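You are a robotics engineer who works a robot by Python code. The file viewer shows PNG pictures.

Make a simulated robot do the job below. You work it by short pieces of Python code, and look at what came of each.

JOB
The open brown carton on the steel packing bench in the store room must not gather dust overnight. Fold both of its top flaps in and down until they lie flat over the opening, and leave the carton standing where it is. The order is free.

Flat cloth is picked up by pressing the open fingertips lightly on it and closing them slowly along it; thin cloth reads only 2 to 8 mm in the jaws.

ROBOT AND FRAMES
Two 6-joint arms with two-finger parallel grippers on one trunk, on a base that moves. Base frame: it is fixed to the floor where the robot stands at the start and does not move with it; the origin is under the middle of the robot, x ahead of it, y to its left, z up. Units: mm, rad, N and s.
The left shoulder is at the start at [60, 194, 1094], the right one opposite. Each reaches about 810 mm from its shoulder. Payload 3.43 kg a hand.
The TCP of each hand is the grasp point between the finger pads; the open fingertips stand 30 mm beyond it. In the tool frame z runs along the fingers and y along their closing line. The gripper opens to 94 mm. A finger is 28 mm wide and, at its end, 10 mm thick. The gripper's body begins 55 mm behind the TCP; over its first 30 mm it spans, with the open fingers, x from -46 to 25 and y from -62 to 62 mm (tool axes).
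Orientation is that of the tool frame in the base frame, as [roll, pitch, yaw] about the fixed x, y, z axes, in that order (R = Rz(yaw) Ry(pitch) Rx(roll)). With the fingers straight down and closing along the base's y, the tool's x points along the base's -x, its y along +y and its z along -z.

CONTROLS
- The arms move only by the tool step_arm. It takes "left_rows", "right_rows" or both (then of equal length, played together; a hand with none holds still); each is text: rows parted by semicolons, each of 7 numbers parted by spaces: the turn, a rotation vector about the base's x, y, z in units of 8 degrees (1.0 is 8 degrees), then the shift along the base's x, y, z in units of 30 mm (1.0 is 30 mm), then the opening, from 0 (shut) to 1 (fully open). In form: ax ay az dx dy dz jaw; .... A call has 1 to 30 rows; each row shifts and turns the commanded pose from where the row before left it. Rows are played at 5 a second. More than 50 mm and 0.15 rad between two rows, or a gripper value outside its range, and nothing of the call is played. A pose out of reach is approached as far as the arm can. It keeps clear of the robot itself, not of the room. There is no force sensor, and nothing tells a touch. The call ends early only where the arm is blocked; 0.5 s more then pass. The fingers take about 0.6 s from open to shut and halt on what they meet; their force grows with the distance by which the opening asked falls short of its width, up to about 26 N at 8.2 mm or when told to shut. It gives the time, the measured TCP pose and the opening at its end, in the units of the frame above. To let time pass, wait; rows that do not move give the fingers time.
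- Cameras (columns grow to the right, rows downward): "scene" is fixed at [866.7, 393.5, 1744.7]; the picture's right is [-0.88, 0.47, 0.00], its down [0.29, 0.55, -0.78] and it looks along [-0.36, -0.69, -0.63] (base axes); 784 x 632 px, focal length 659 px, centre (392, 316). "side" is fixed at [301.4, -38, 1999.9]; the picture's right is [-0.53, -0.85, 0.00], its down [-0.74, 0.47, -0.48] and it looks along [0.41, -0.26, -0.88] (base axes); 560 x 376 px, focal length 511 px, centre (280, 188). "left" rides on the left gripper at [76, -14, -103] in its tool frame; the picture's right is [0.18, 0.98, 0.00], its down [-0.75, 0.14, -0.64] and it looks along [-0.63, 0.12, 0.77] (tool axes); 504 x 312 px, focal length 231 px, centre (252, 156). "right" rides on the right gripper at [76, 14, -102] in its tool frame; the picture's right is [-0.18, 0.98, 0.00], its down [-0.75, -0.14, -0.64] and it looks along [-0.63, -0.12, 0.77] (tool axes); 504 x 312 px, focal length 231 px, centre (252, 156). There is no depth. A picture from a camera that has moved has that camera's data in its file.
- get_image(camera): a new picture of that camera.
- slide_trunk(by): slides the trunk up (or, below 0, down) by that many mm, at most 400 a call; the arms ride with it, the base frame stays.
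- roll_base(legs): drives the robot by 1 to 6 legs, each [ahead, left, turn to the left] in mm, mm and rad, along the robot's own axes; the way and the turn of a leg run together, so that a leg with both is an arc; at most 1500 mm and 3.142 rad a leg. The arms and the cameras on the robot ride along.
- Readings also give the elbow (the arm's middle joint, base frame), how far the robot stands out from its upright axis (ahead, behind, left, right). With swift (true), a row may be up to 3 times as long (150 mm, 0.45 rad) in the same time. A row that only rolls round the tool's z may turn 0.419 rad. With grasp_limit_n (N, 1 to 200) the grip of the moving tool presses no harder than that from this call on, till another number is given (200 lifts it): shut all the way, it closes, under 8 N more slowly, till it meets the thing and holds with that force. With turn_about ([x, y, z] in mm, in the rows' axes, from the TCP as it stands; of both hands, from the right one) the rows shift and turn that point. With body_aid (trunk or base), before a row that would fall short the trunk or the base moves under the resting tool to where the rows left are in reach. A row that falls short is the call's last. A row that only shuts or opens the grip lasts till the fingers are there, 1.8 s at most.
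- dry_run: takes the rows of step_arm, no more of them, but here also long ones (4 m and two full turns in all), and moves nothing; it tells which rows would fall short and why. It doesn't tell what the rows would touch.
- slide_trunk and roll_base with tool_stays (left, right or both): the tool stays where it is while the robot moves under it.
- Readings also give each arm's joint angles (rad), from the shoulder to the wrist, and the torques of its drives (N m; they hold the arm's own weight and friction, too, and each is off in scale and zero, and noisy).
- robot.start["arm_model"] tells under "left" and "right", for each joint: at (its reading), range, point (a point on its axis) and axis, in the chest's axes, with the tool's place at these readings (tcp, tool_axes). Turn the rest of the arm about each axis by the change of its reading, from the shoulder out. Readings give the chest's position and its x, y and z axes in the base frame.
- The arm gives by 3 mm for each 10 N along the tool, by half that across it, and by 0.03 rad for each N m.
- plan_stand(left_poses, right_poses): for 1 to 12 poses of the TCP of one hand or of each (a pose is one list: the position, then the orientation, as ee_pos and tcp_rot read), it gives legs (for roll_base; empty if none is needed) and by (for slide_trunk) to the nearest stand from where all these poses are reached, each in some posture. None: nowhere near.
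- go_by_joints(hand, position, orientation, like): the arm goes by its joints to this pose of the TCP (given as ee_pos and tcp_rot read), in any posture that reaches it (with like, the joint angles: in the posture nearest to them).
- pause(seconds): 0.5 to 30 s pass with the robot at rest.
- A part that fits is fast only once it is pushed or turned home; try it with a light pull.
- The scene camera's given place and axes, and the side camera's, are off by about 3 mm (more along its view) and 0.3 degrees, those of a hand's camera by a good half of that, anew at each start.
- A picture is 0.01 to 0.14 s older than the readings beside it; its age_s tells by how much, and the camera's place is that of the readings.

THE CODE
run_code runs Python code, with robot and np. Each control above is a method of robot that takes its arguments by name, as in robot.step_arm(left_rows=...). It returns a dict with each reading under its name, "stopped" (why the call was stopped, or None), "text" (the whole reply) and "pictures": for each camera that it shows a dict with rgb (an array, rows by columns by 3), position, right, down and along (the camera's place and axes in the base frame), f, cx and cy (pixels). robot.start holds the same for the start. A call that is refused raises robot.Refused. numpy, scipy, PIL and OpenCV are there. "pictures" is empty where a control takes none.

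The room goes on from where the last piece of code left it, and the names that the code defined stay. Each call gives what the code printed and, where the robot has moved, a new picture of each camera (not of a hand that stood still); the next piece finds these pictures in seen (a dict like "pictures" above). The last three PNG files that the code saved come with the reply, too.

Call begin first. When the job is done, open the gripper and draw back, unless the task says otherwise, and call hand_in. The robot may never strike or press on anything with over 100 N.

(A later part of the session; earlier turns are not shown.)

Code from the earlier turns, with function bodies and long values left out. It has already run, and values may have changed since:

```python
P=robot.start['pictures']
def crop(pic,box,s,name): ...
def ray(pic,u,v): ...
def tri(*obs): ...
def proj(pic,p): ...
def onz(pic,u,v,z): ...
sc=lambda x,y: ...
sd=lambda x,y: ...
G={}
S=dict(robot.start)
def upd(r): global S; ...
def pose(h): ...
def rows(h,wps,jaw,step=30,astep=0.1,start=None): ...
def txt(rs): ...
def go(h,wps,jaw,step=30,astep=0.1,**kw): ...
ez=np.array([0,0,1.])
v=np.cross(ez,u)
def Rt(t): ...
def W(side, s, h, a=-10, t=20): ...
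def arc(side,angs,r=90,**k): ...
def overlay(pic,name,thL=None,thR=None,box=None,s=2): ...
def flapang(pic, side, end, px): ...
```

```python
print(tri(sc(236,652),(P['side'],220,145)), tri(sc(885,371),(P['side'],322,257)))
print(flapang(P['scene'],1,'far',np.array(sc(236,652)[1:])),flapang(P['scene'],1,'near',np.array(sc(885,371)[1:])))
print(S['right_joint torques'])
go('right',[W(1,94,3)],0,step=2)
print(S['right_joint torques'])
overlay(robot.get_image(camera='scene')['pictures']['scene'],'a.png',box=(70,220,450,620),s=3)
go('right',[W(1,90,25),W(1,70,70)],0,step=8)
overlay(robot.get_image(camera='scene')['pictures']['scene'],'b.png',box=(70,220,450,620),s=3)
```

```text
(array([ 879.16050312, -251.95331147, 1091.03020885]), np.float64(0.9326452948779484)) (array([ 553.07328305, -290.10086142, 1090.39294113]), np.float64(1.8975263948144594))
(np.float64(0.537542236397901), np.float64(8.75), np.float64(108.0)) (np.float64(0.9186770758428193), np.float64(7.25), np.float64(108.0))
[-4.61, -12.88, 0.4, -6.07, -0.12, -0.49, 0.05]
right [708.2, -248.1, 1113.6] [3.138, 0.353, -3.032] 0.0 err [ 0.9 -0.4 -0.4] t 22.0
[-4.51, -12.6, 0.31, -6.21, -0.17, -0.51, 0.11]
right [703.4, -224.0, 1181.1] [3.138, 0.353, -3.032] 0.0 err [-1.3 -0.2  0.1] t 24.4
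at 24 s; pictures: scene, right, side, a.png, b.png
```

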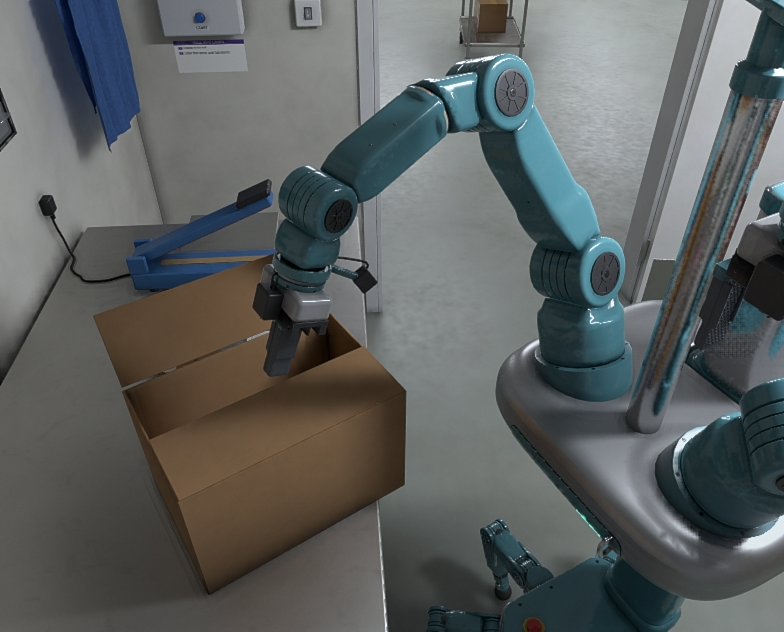

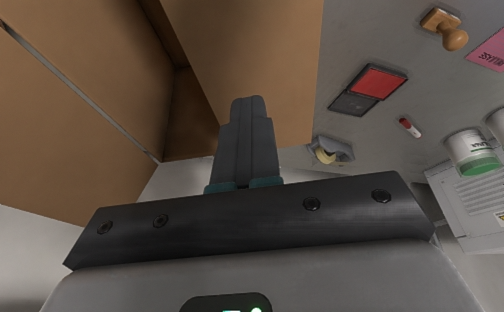

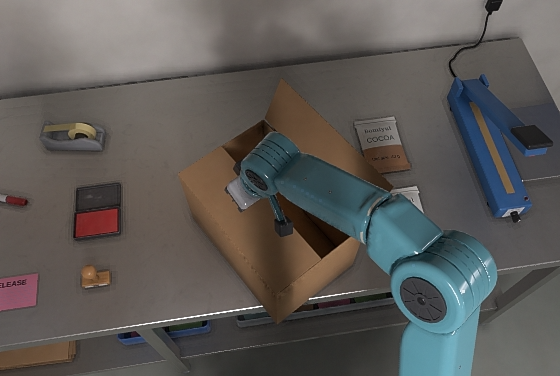

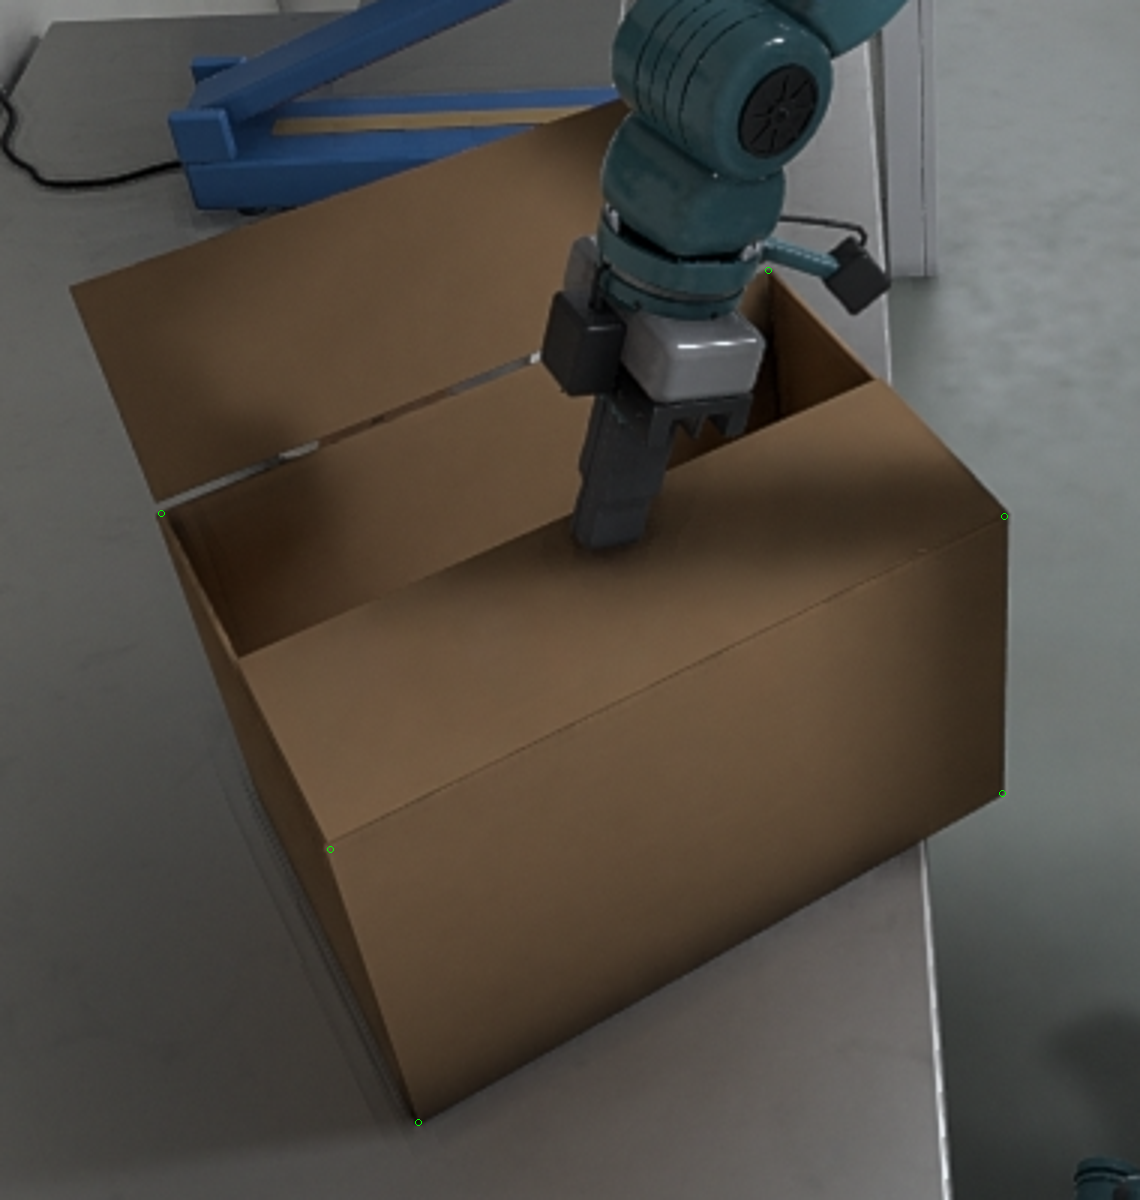

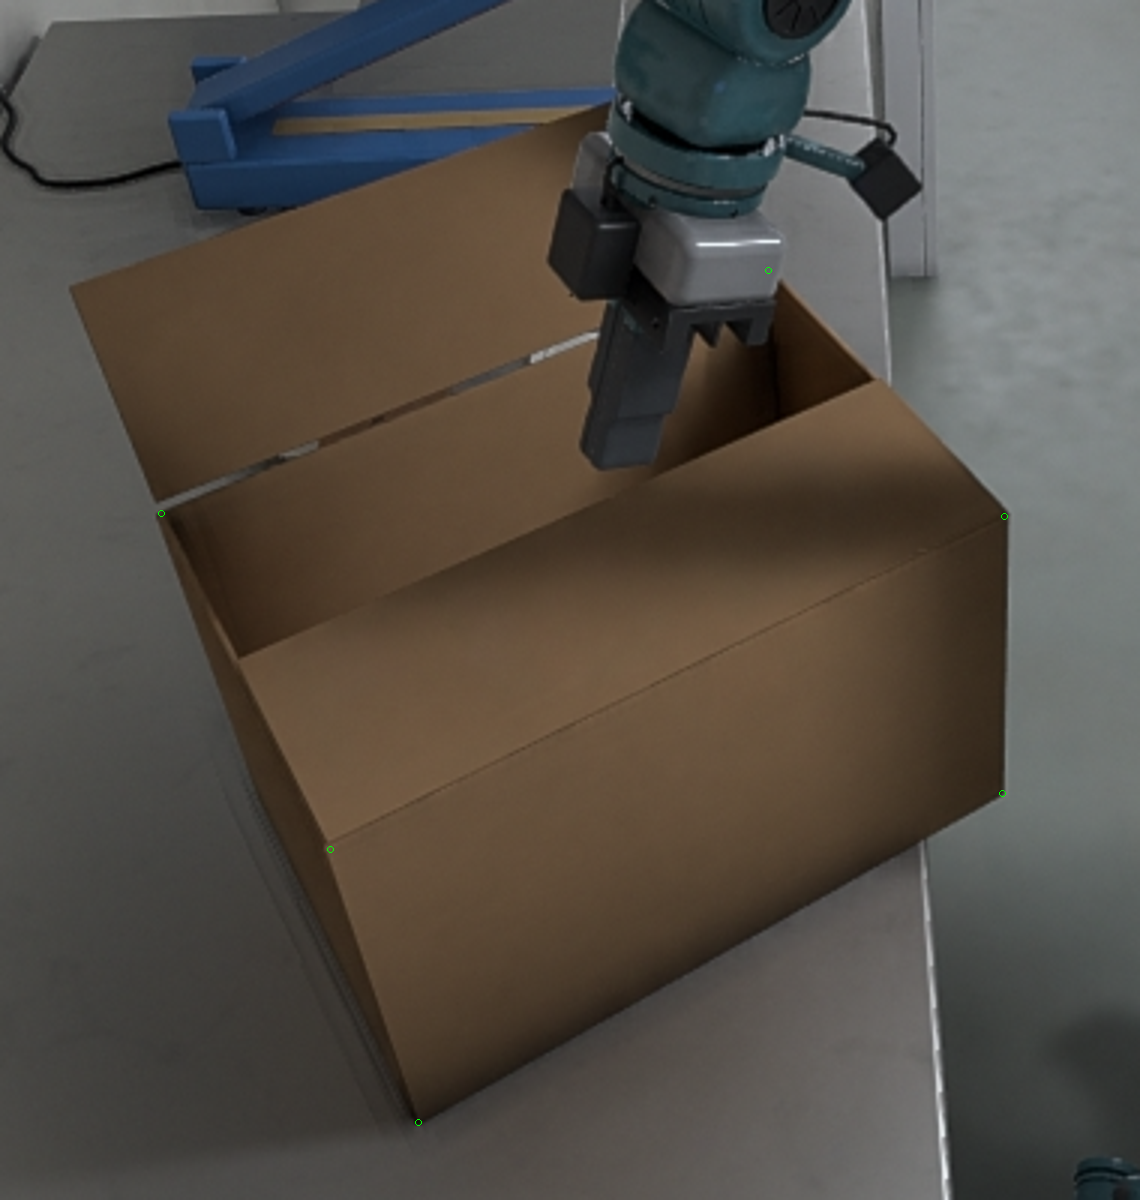

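```python
go('right',[W(1,94,15)],0,step=12)
go('right',[W(1,94,-1)],0,step=2.5)
print(S['right_joint torques'])
go('right',[W(1,90,30),W(1,90,170)],0,step=20)
overlay(robot.get_image(camera='scene')['pictures']['scene'],'a.png',box=(70,220,450,620),s=3)
go('right',[W(-1,-76,160)],0,step=25)
go('right',[W(-1,-76,86)],0,step=12)
```

```text
right [708.1, -247.8, 1125.3] [-3.138, 0.347, -3.039] 0.0 err [ 0.8 -0.1 -0.7] t 26.1
right [707.6, -249.2, 1111.3] [-3.136, 0.348, -3.03] 0.0 err [ 0.3 -1.5  1.3] t 27.7
[-4.54, -12.2, 0.22, -5.07, -0.1, -0.35, 0.17]
right [706.9, -244.8, 1282.0] [3.135, 0.345, -3.023] 0.0 err [ 0.  -1.1  1. ] t 30.1
right [730.0, -470.9, 1269.9] [3.14, 0.347, -3.036] 0.0 err [-2.4  1.4 -1.1] t 32.6
right [734.4, -473.9, 1195.3] [-3.139, 0.355, -3.025] 0.0 err [ 2.  -1.6 -1.7] t 34.5
at 35 s; pictures: scene, right, side, a.png
```

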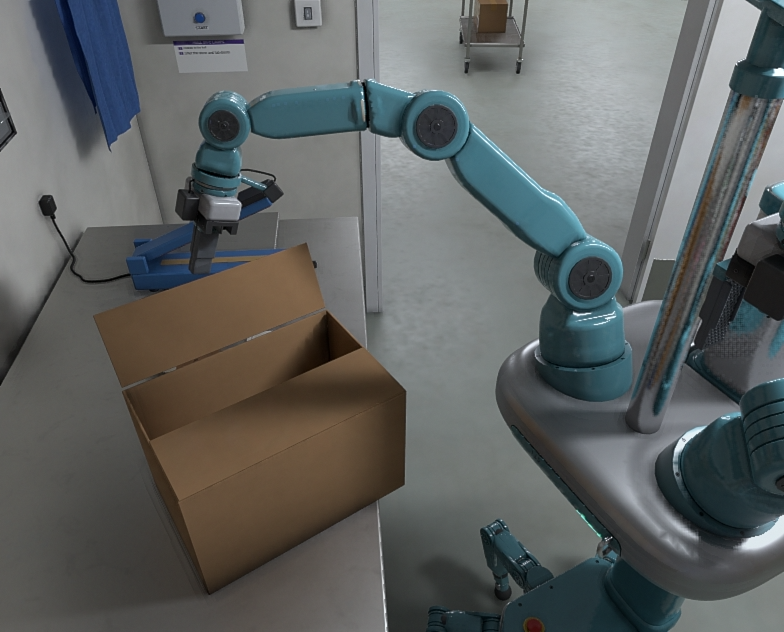

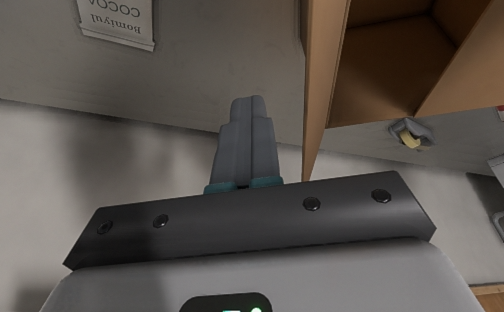

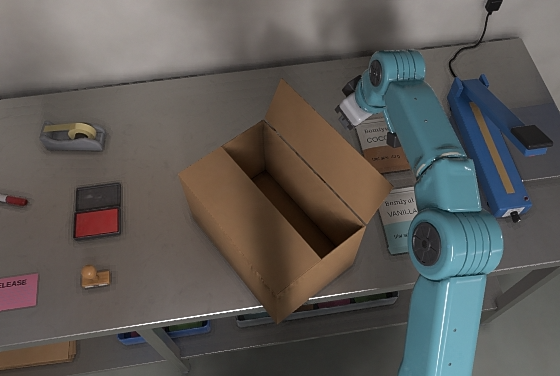

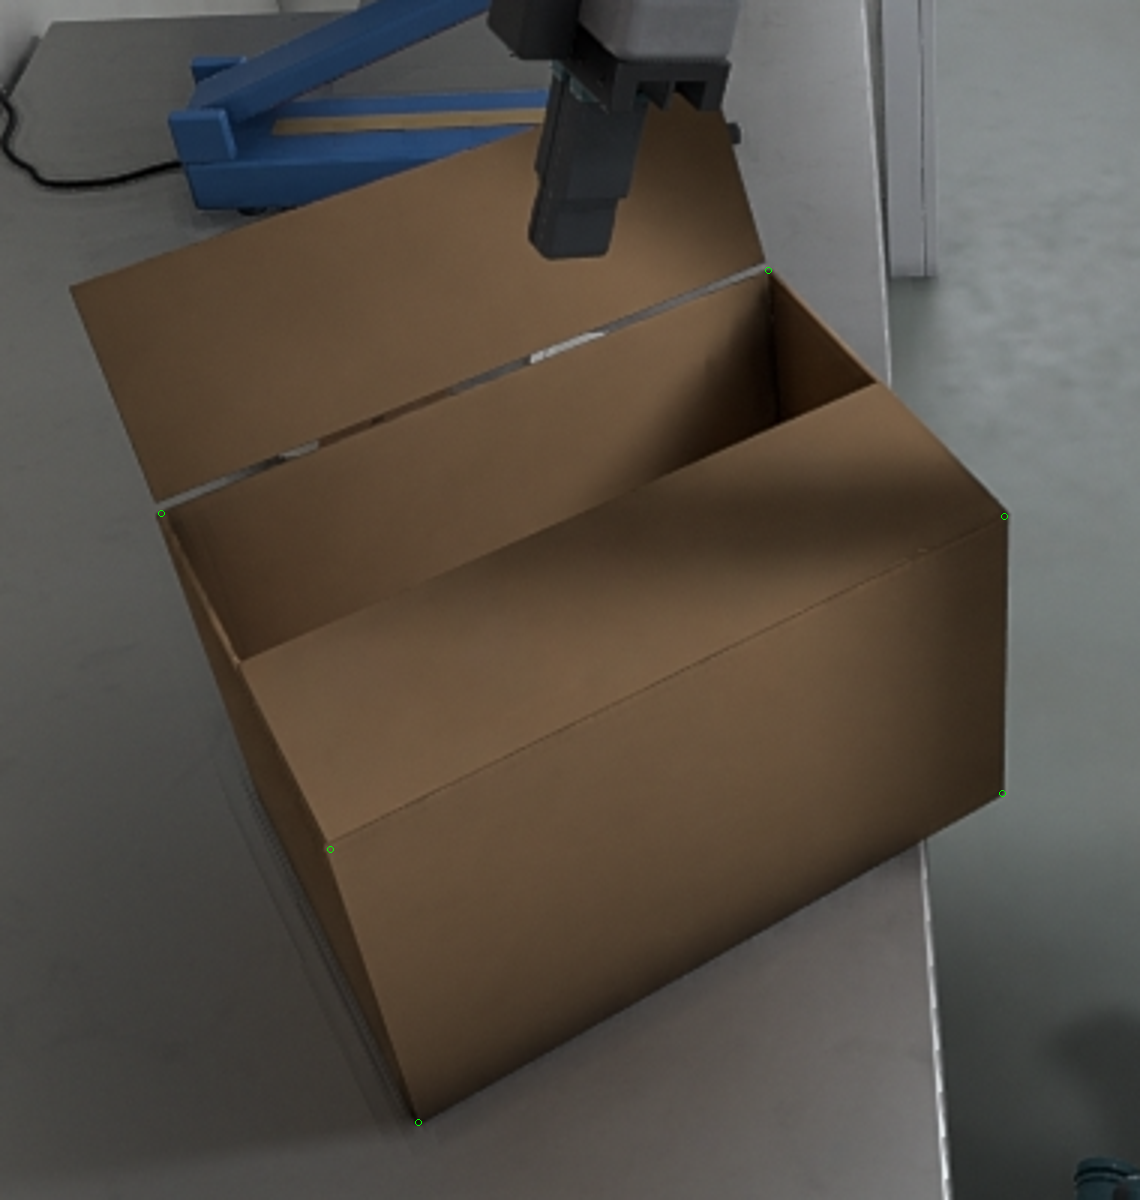

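```python
go('right',[W(-1,-55,87),W(-1,-40,89),W(-1,-20,94)],0,step=5)
overlay(robot.get_image(camera='scene')['pictures']['scene'],'a.png',box=(70,180,450,620))
```

```text
right [726.4, -413.8, 1205.8] [-3.141, 0.347, -3.038] 0.0 err [0.2 2.8 0.8] t 37.8
at 38 s; pictures: scene, right, side, a.png
```

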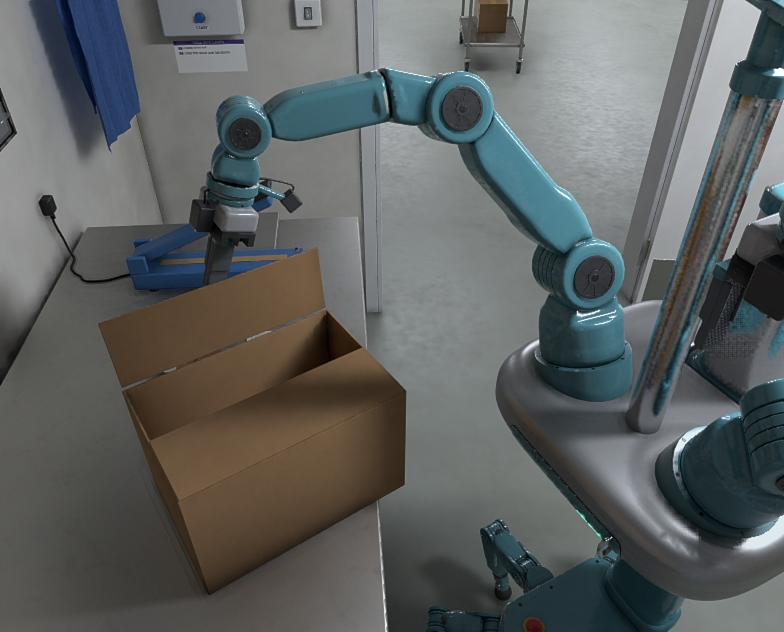

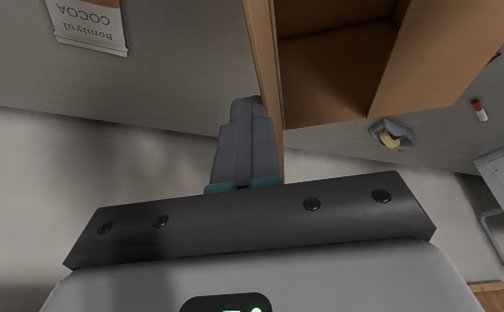

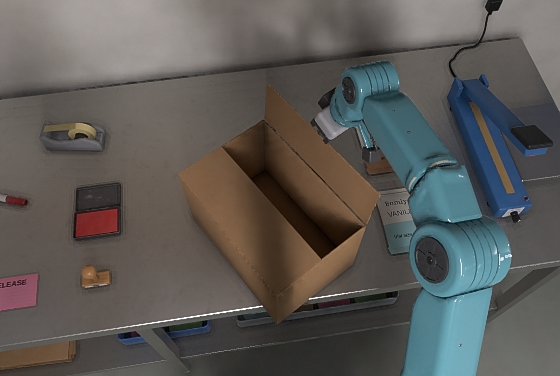

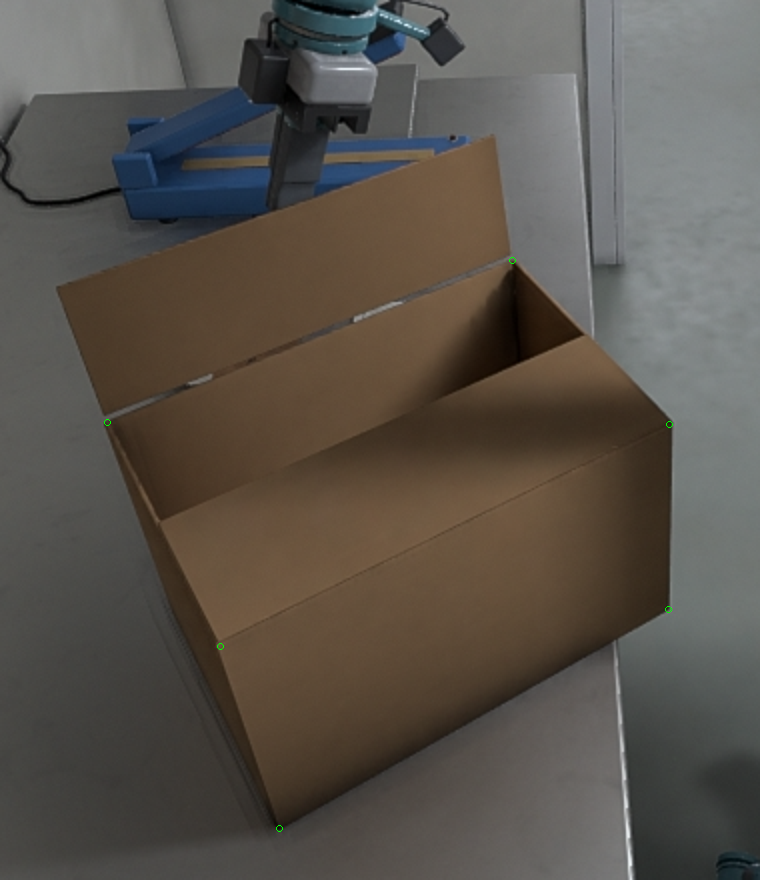

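```python
go('right',[W(-1,0,94)]+arc(-1,[83,76,69,62,55],r=93),0,step=6)
overlay(robot.get_image(camera='scene')['pictures']['scene'],'b.png',box=(70,180,450,620))
go('right',arc(-1,[48,41,34,27,20,13,7],r=92),0,step=6)
overlay(robot.get_image(camera='scene')['pictures']['scene'],'a.png',box=(70,220,450,620),s=3)
```

```text
right [717.3, -344.0, 1186.4] [-3.141, 0.345, -3.029] 0.0 err [-0.7 -0.3 -0.8] t 41.0
right [714.5, -307.6, 1123.4] [3.137, 0.36, -3.03] 0.0 err [ 0.7 -1.6  1.2] t 44.2
at 44 s; pictures: scene, right, side, b.png, a.png
```

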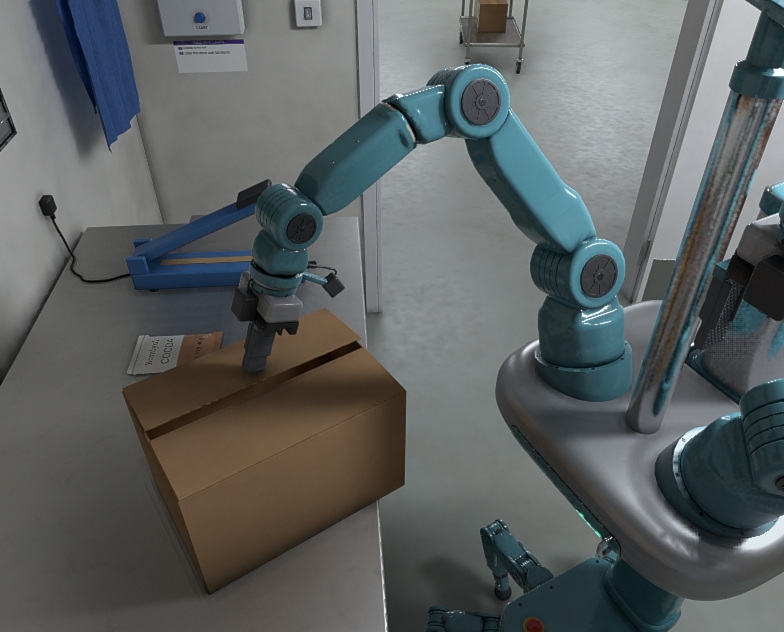

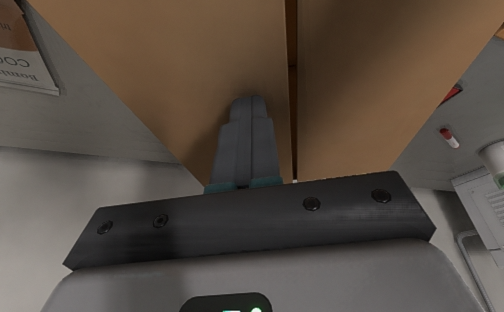

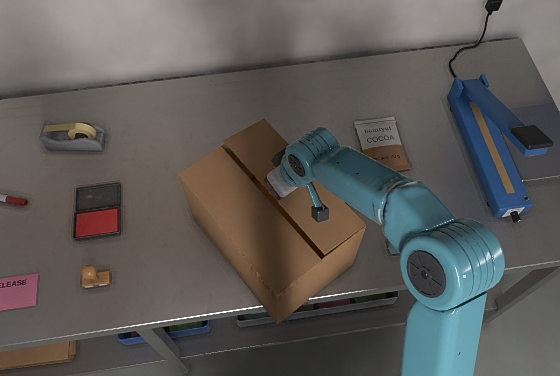

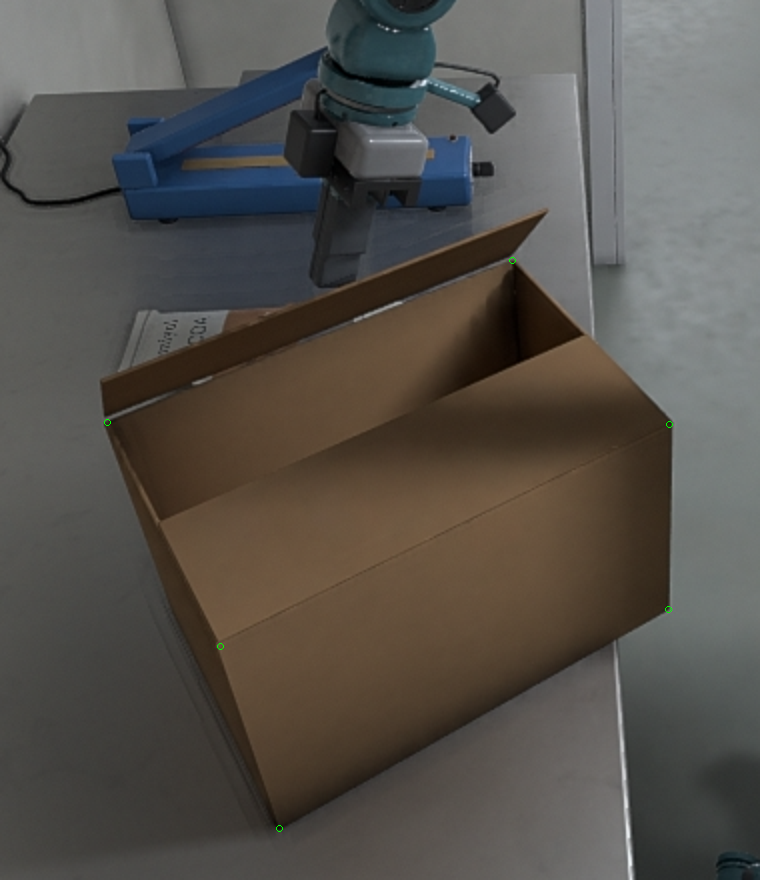

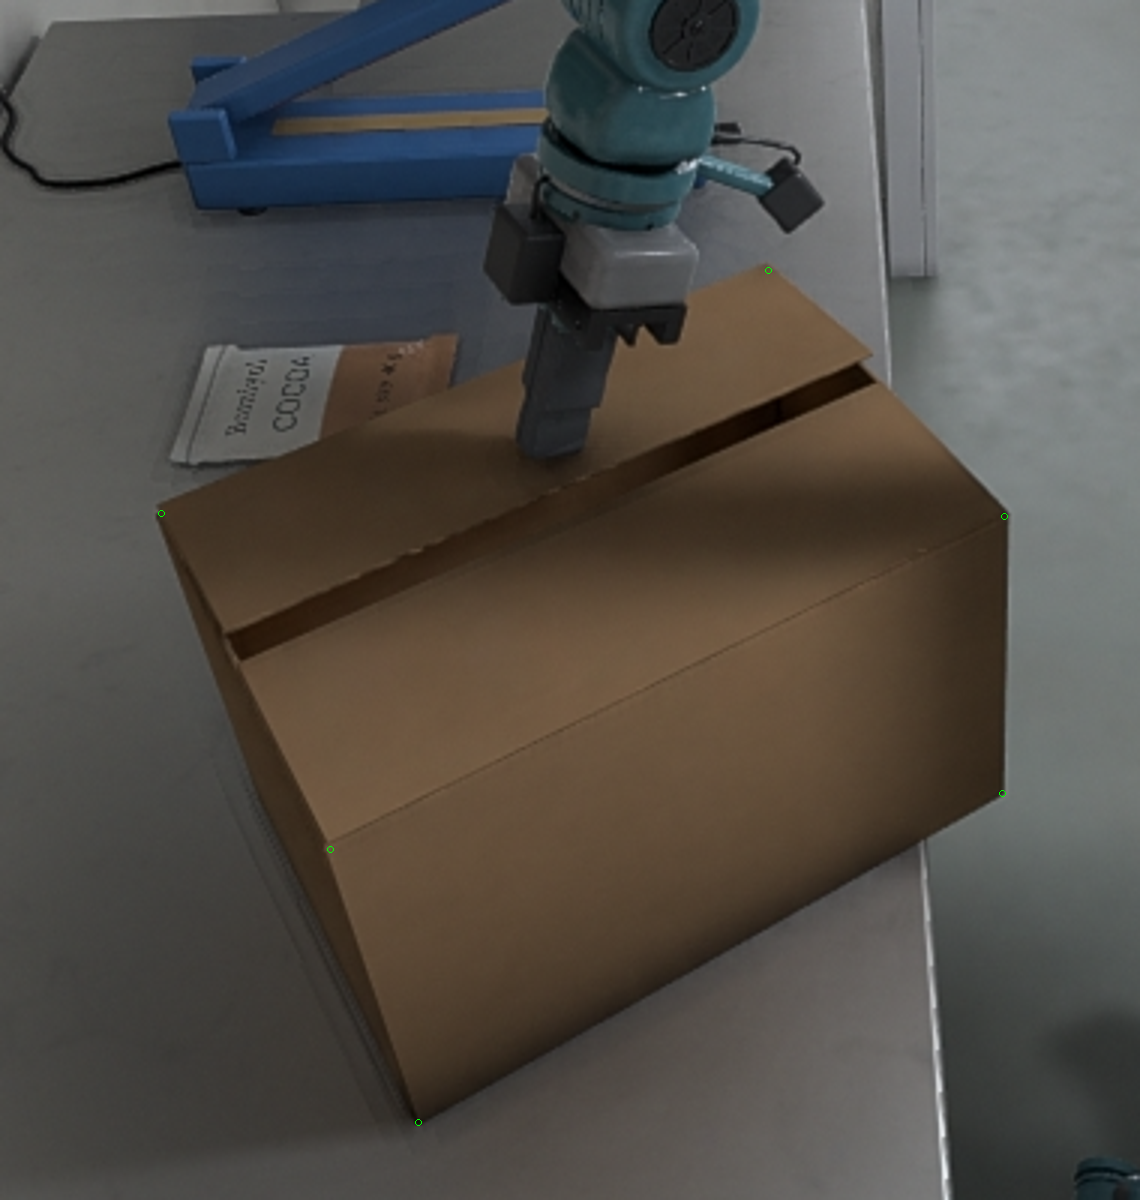

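```python
go('right',[W(-1,92,0)],0,step=2.5)
print(S['right_joint torques'])
go('right',[W(-1,90,30),W(-1,80,150)],0,step=20)
go('right',[([480,-470,1340],Rt(10))],1,step=30)
upd(robot.pause(seconds=3))
a=robot.get_image(camera='scene')['pictures']['scene'];b=robot.get_image(camera='side')['pictures']['side']
overlay(a,'a.png',box=(70,220,450,620),s=3)
crop(b,(130,60,430,340),4,'b.png')
```

```text
right [715.1, -303.8, 1112.2] [-3.14, 0.349, -3.029] 0.0 err [1.3 1.5 1.2] t 45.7
[-4.3, -11.55, 0.14, -4.71, -0.12, -0.12, 0.12]
right [713.1, -316.9, 1255.0] [3.14, 0.345, -3.029] 0.0 err [-2.   0.3 -6. ] t 48.0
right [481.1, -470.7, 1342.8] [3.14, 0.172, -3.032] 94.2 err [ 1.1 -0.7  2.8] t 50.6
at 54 s; pictures: scene, right, side, a.png, b.png
```

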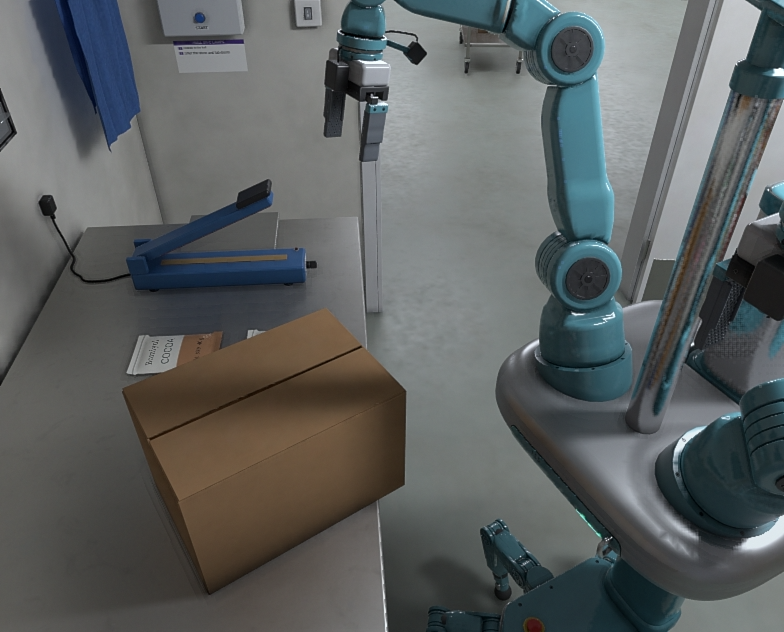

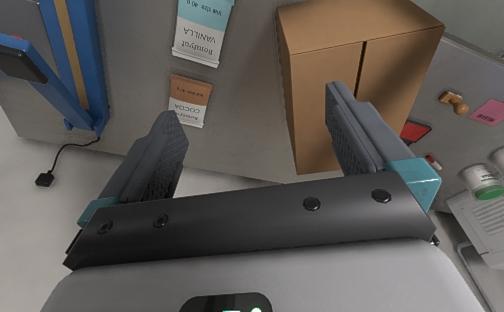

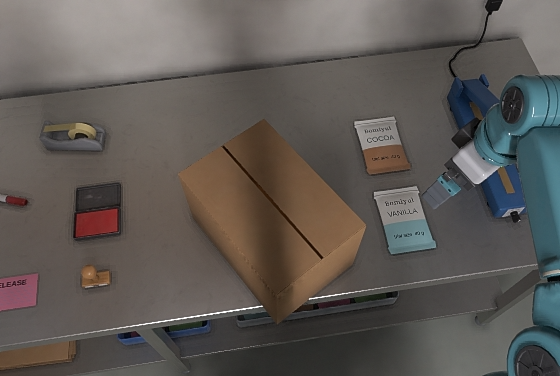

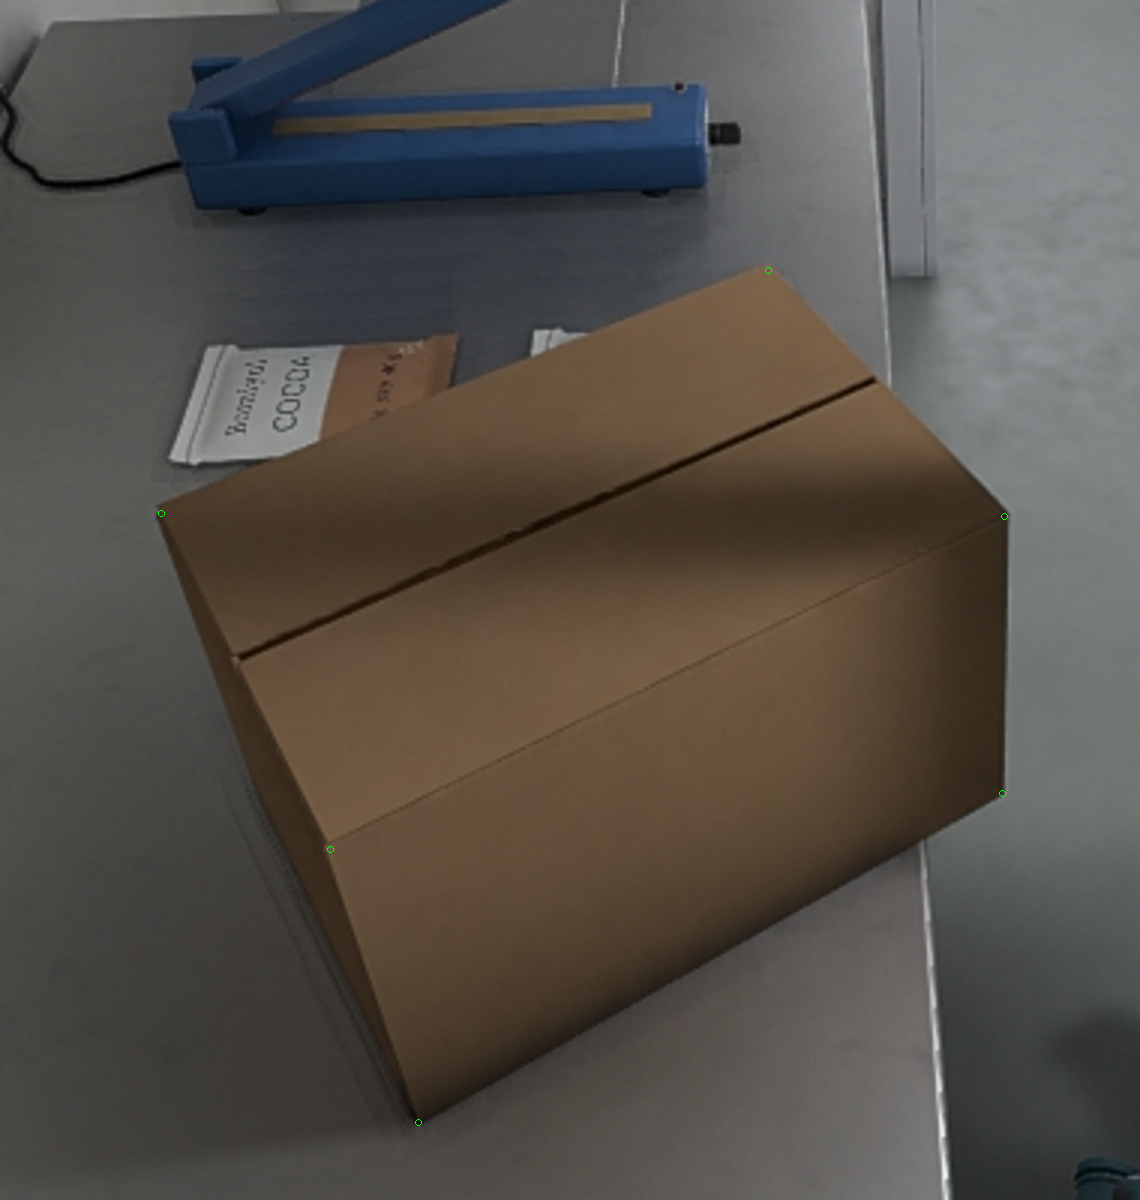

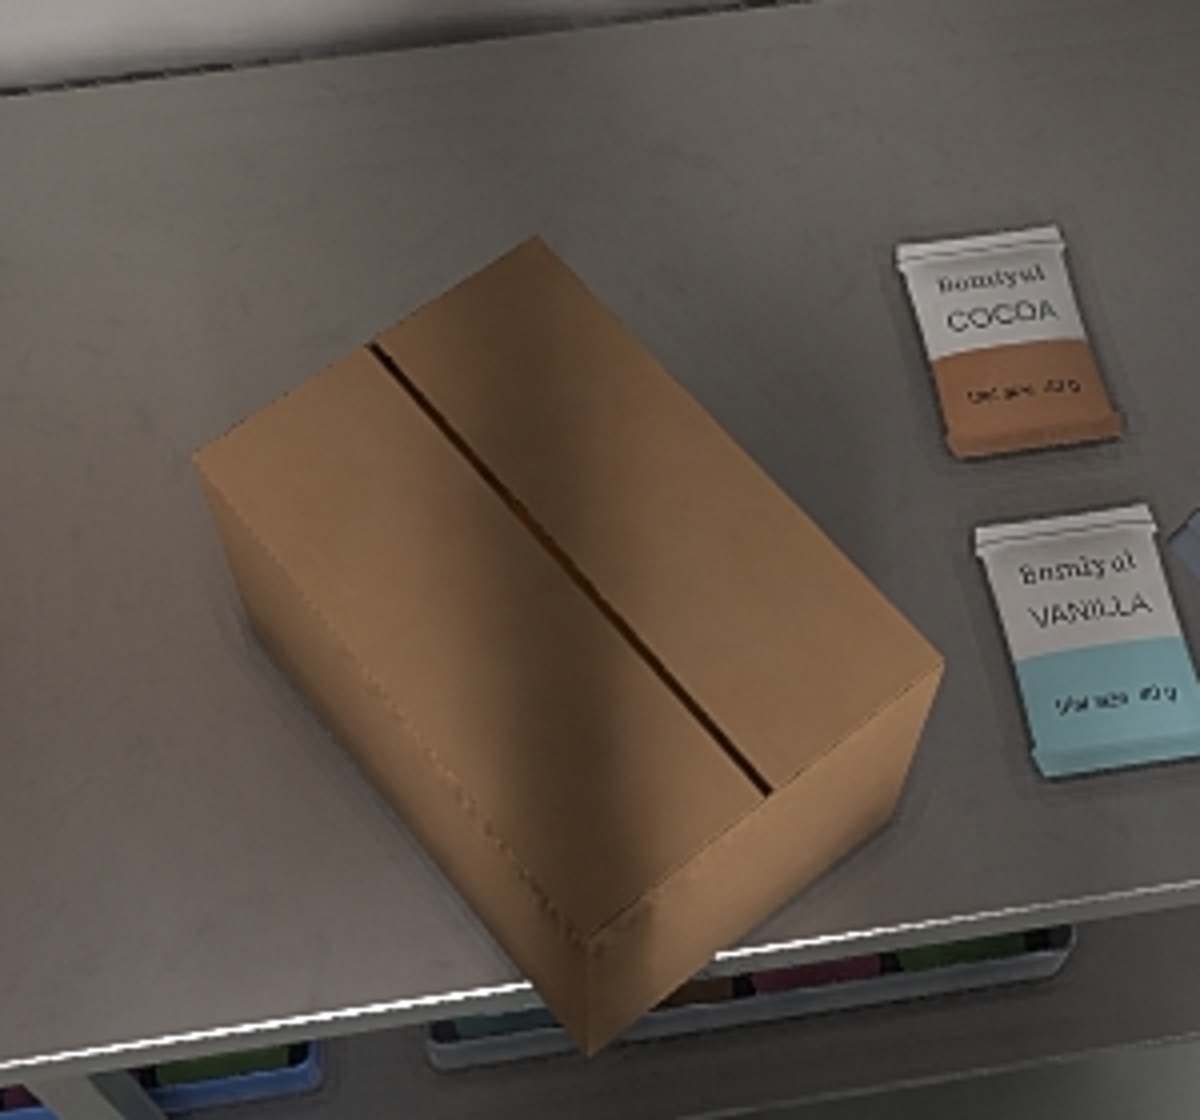

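```python
for n,(p,q) in {'L far':((241,662),(367,348)),'L near':((878,381),(765,798)),'R far':((237,653),(376,342)),'R near':((874,375),(774,792))}.items():
    x,e=tri(sc(*p),sd(*q));print(n,x.round(1),round(e,1))
upd(robot.pause(seconds=15))
a2=robot.get_image(camera='scene')['pictures']['scene']
overlay(a2,'a.png',box=(70,220,450,620),s=3)
print(S['left_finger_gap'],S['right_finger_gap'])
```

```text
L far [ 878.7 -254.8 1081.4] 0.8
L near [ 554.2 -290.5 1082.1] 1.0
R far [ 879.2 -260.7 1081.6] 0.7
R near [ 554.2 -295.6 1082.3] 0.8
94.1 94.2
at 69 s; pictures: scene, side, a.png
```

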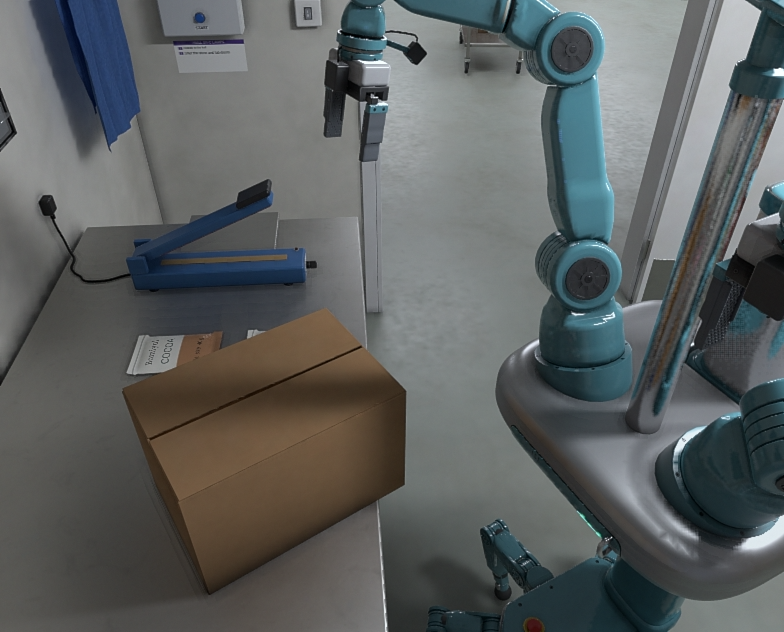

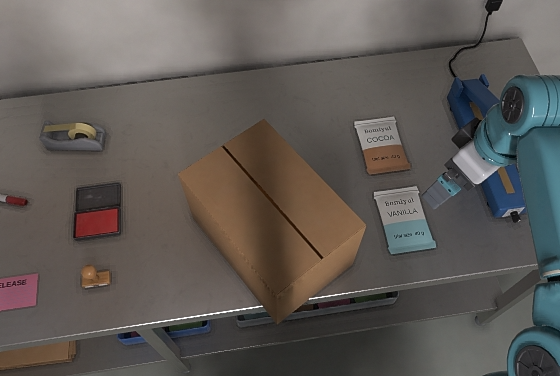

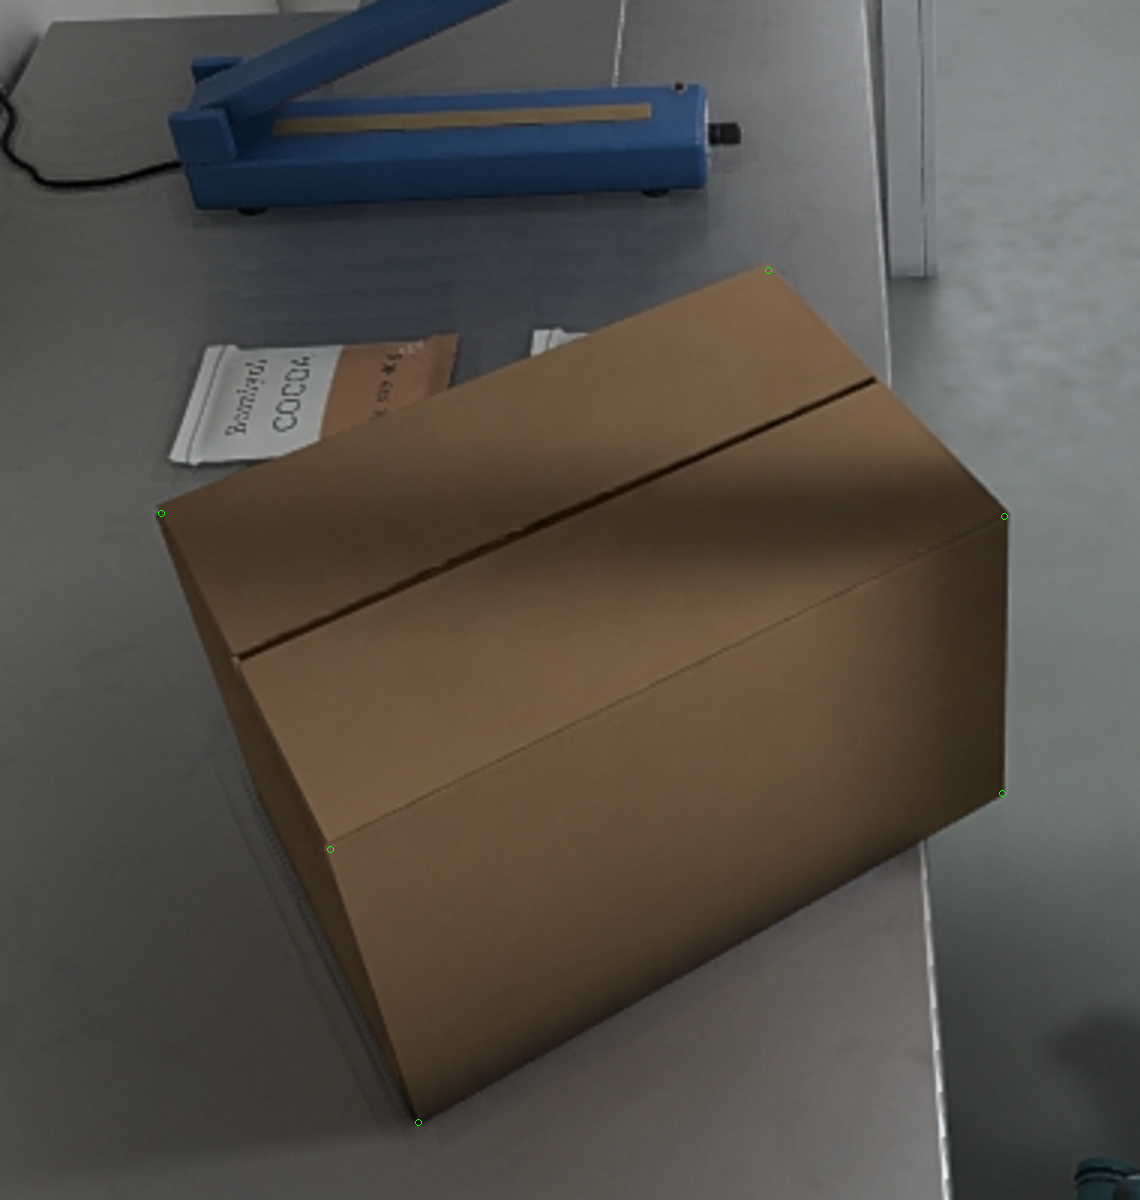

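Request:
hand_in()

```text
Handed in.
```

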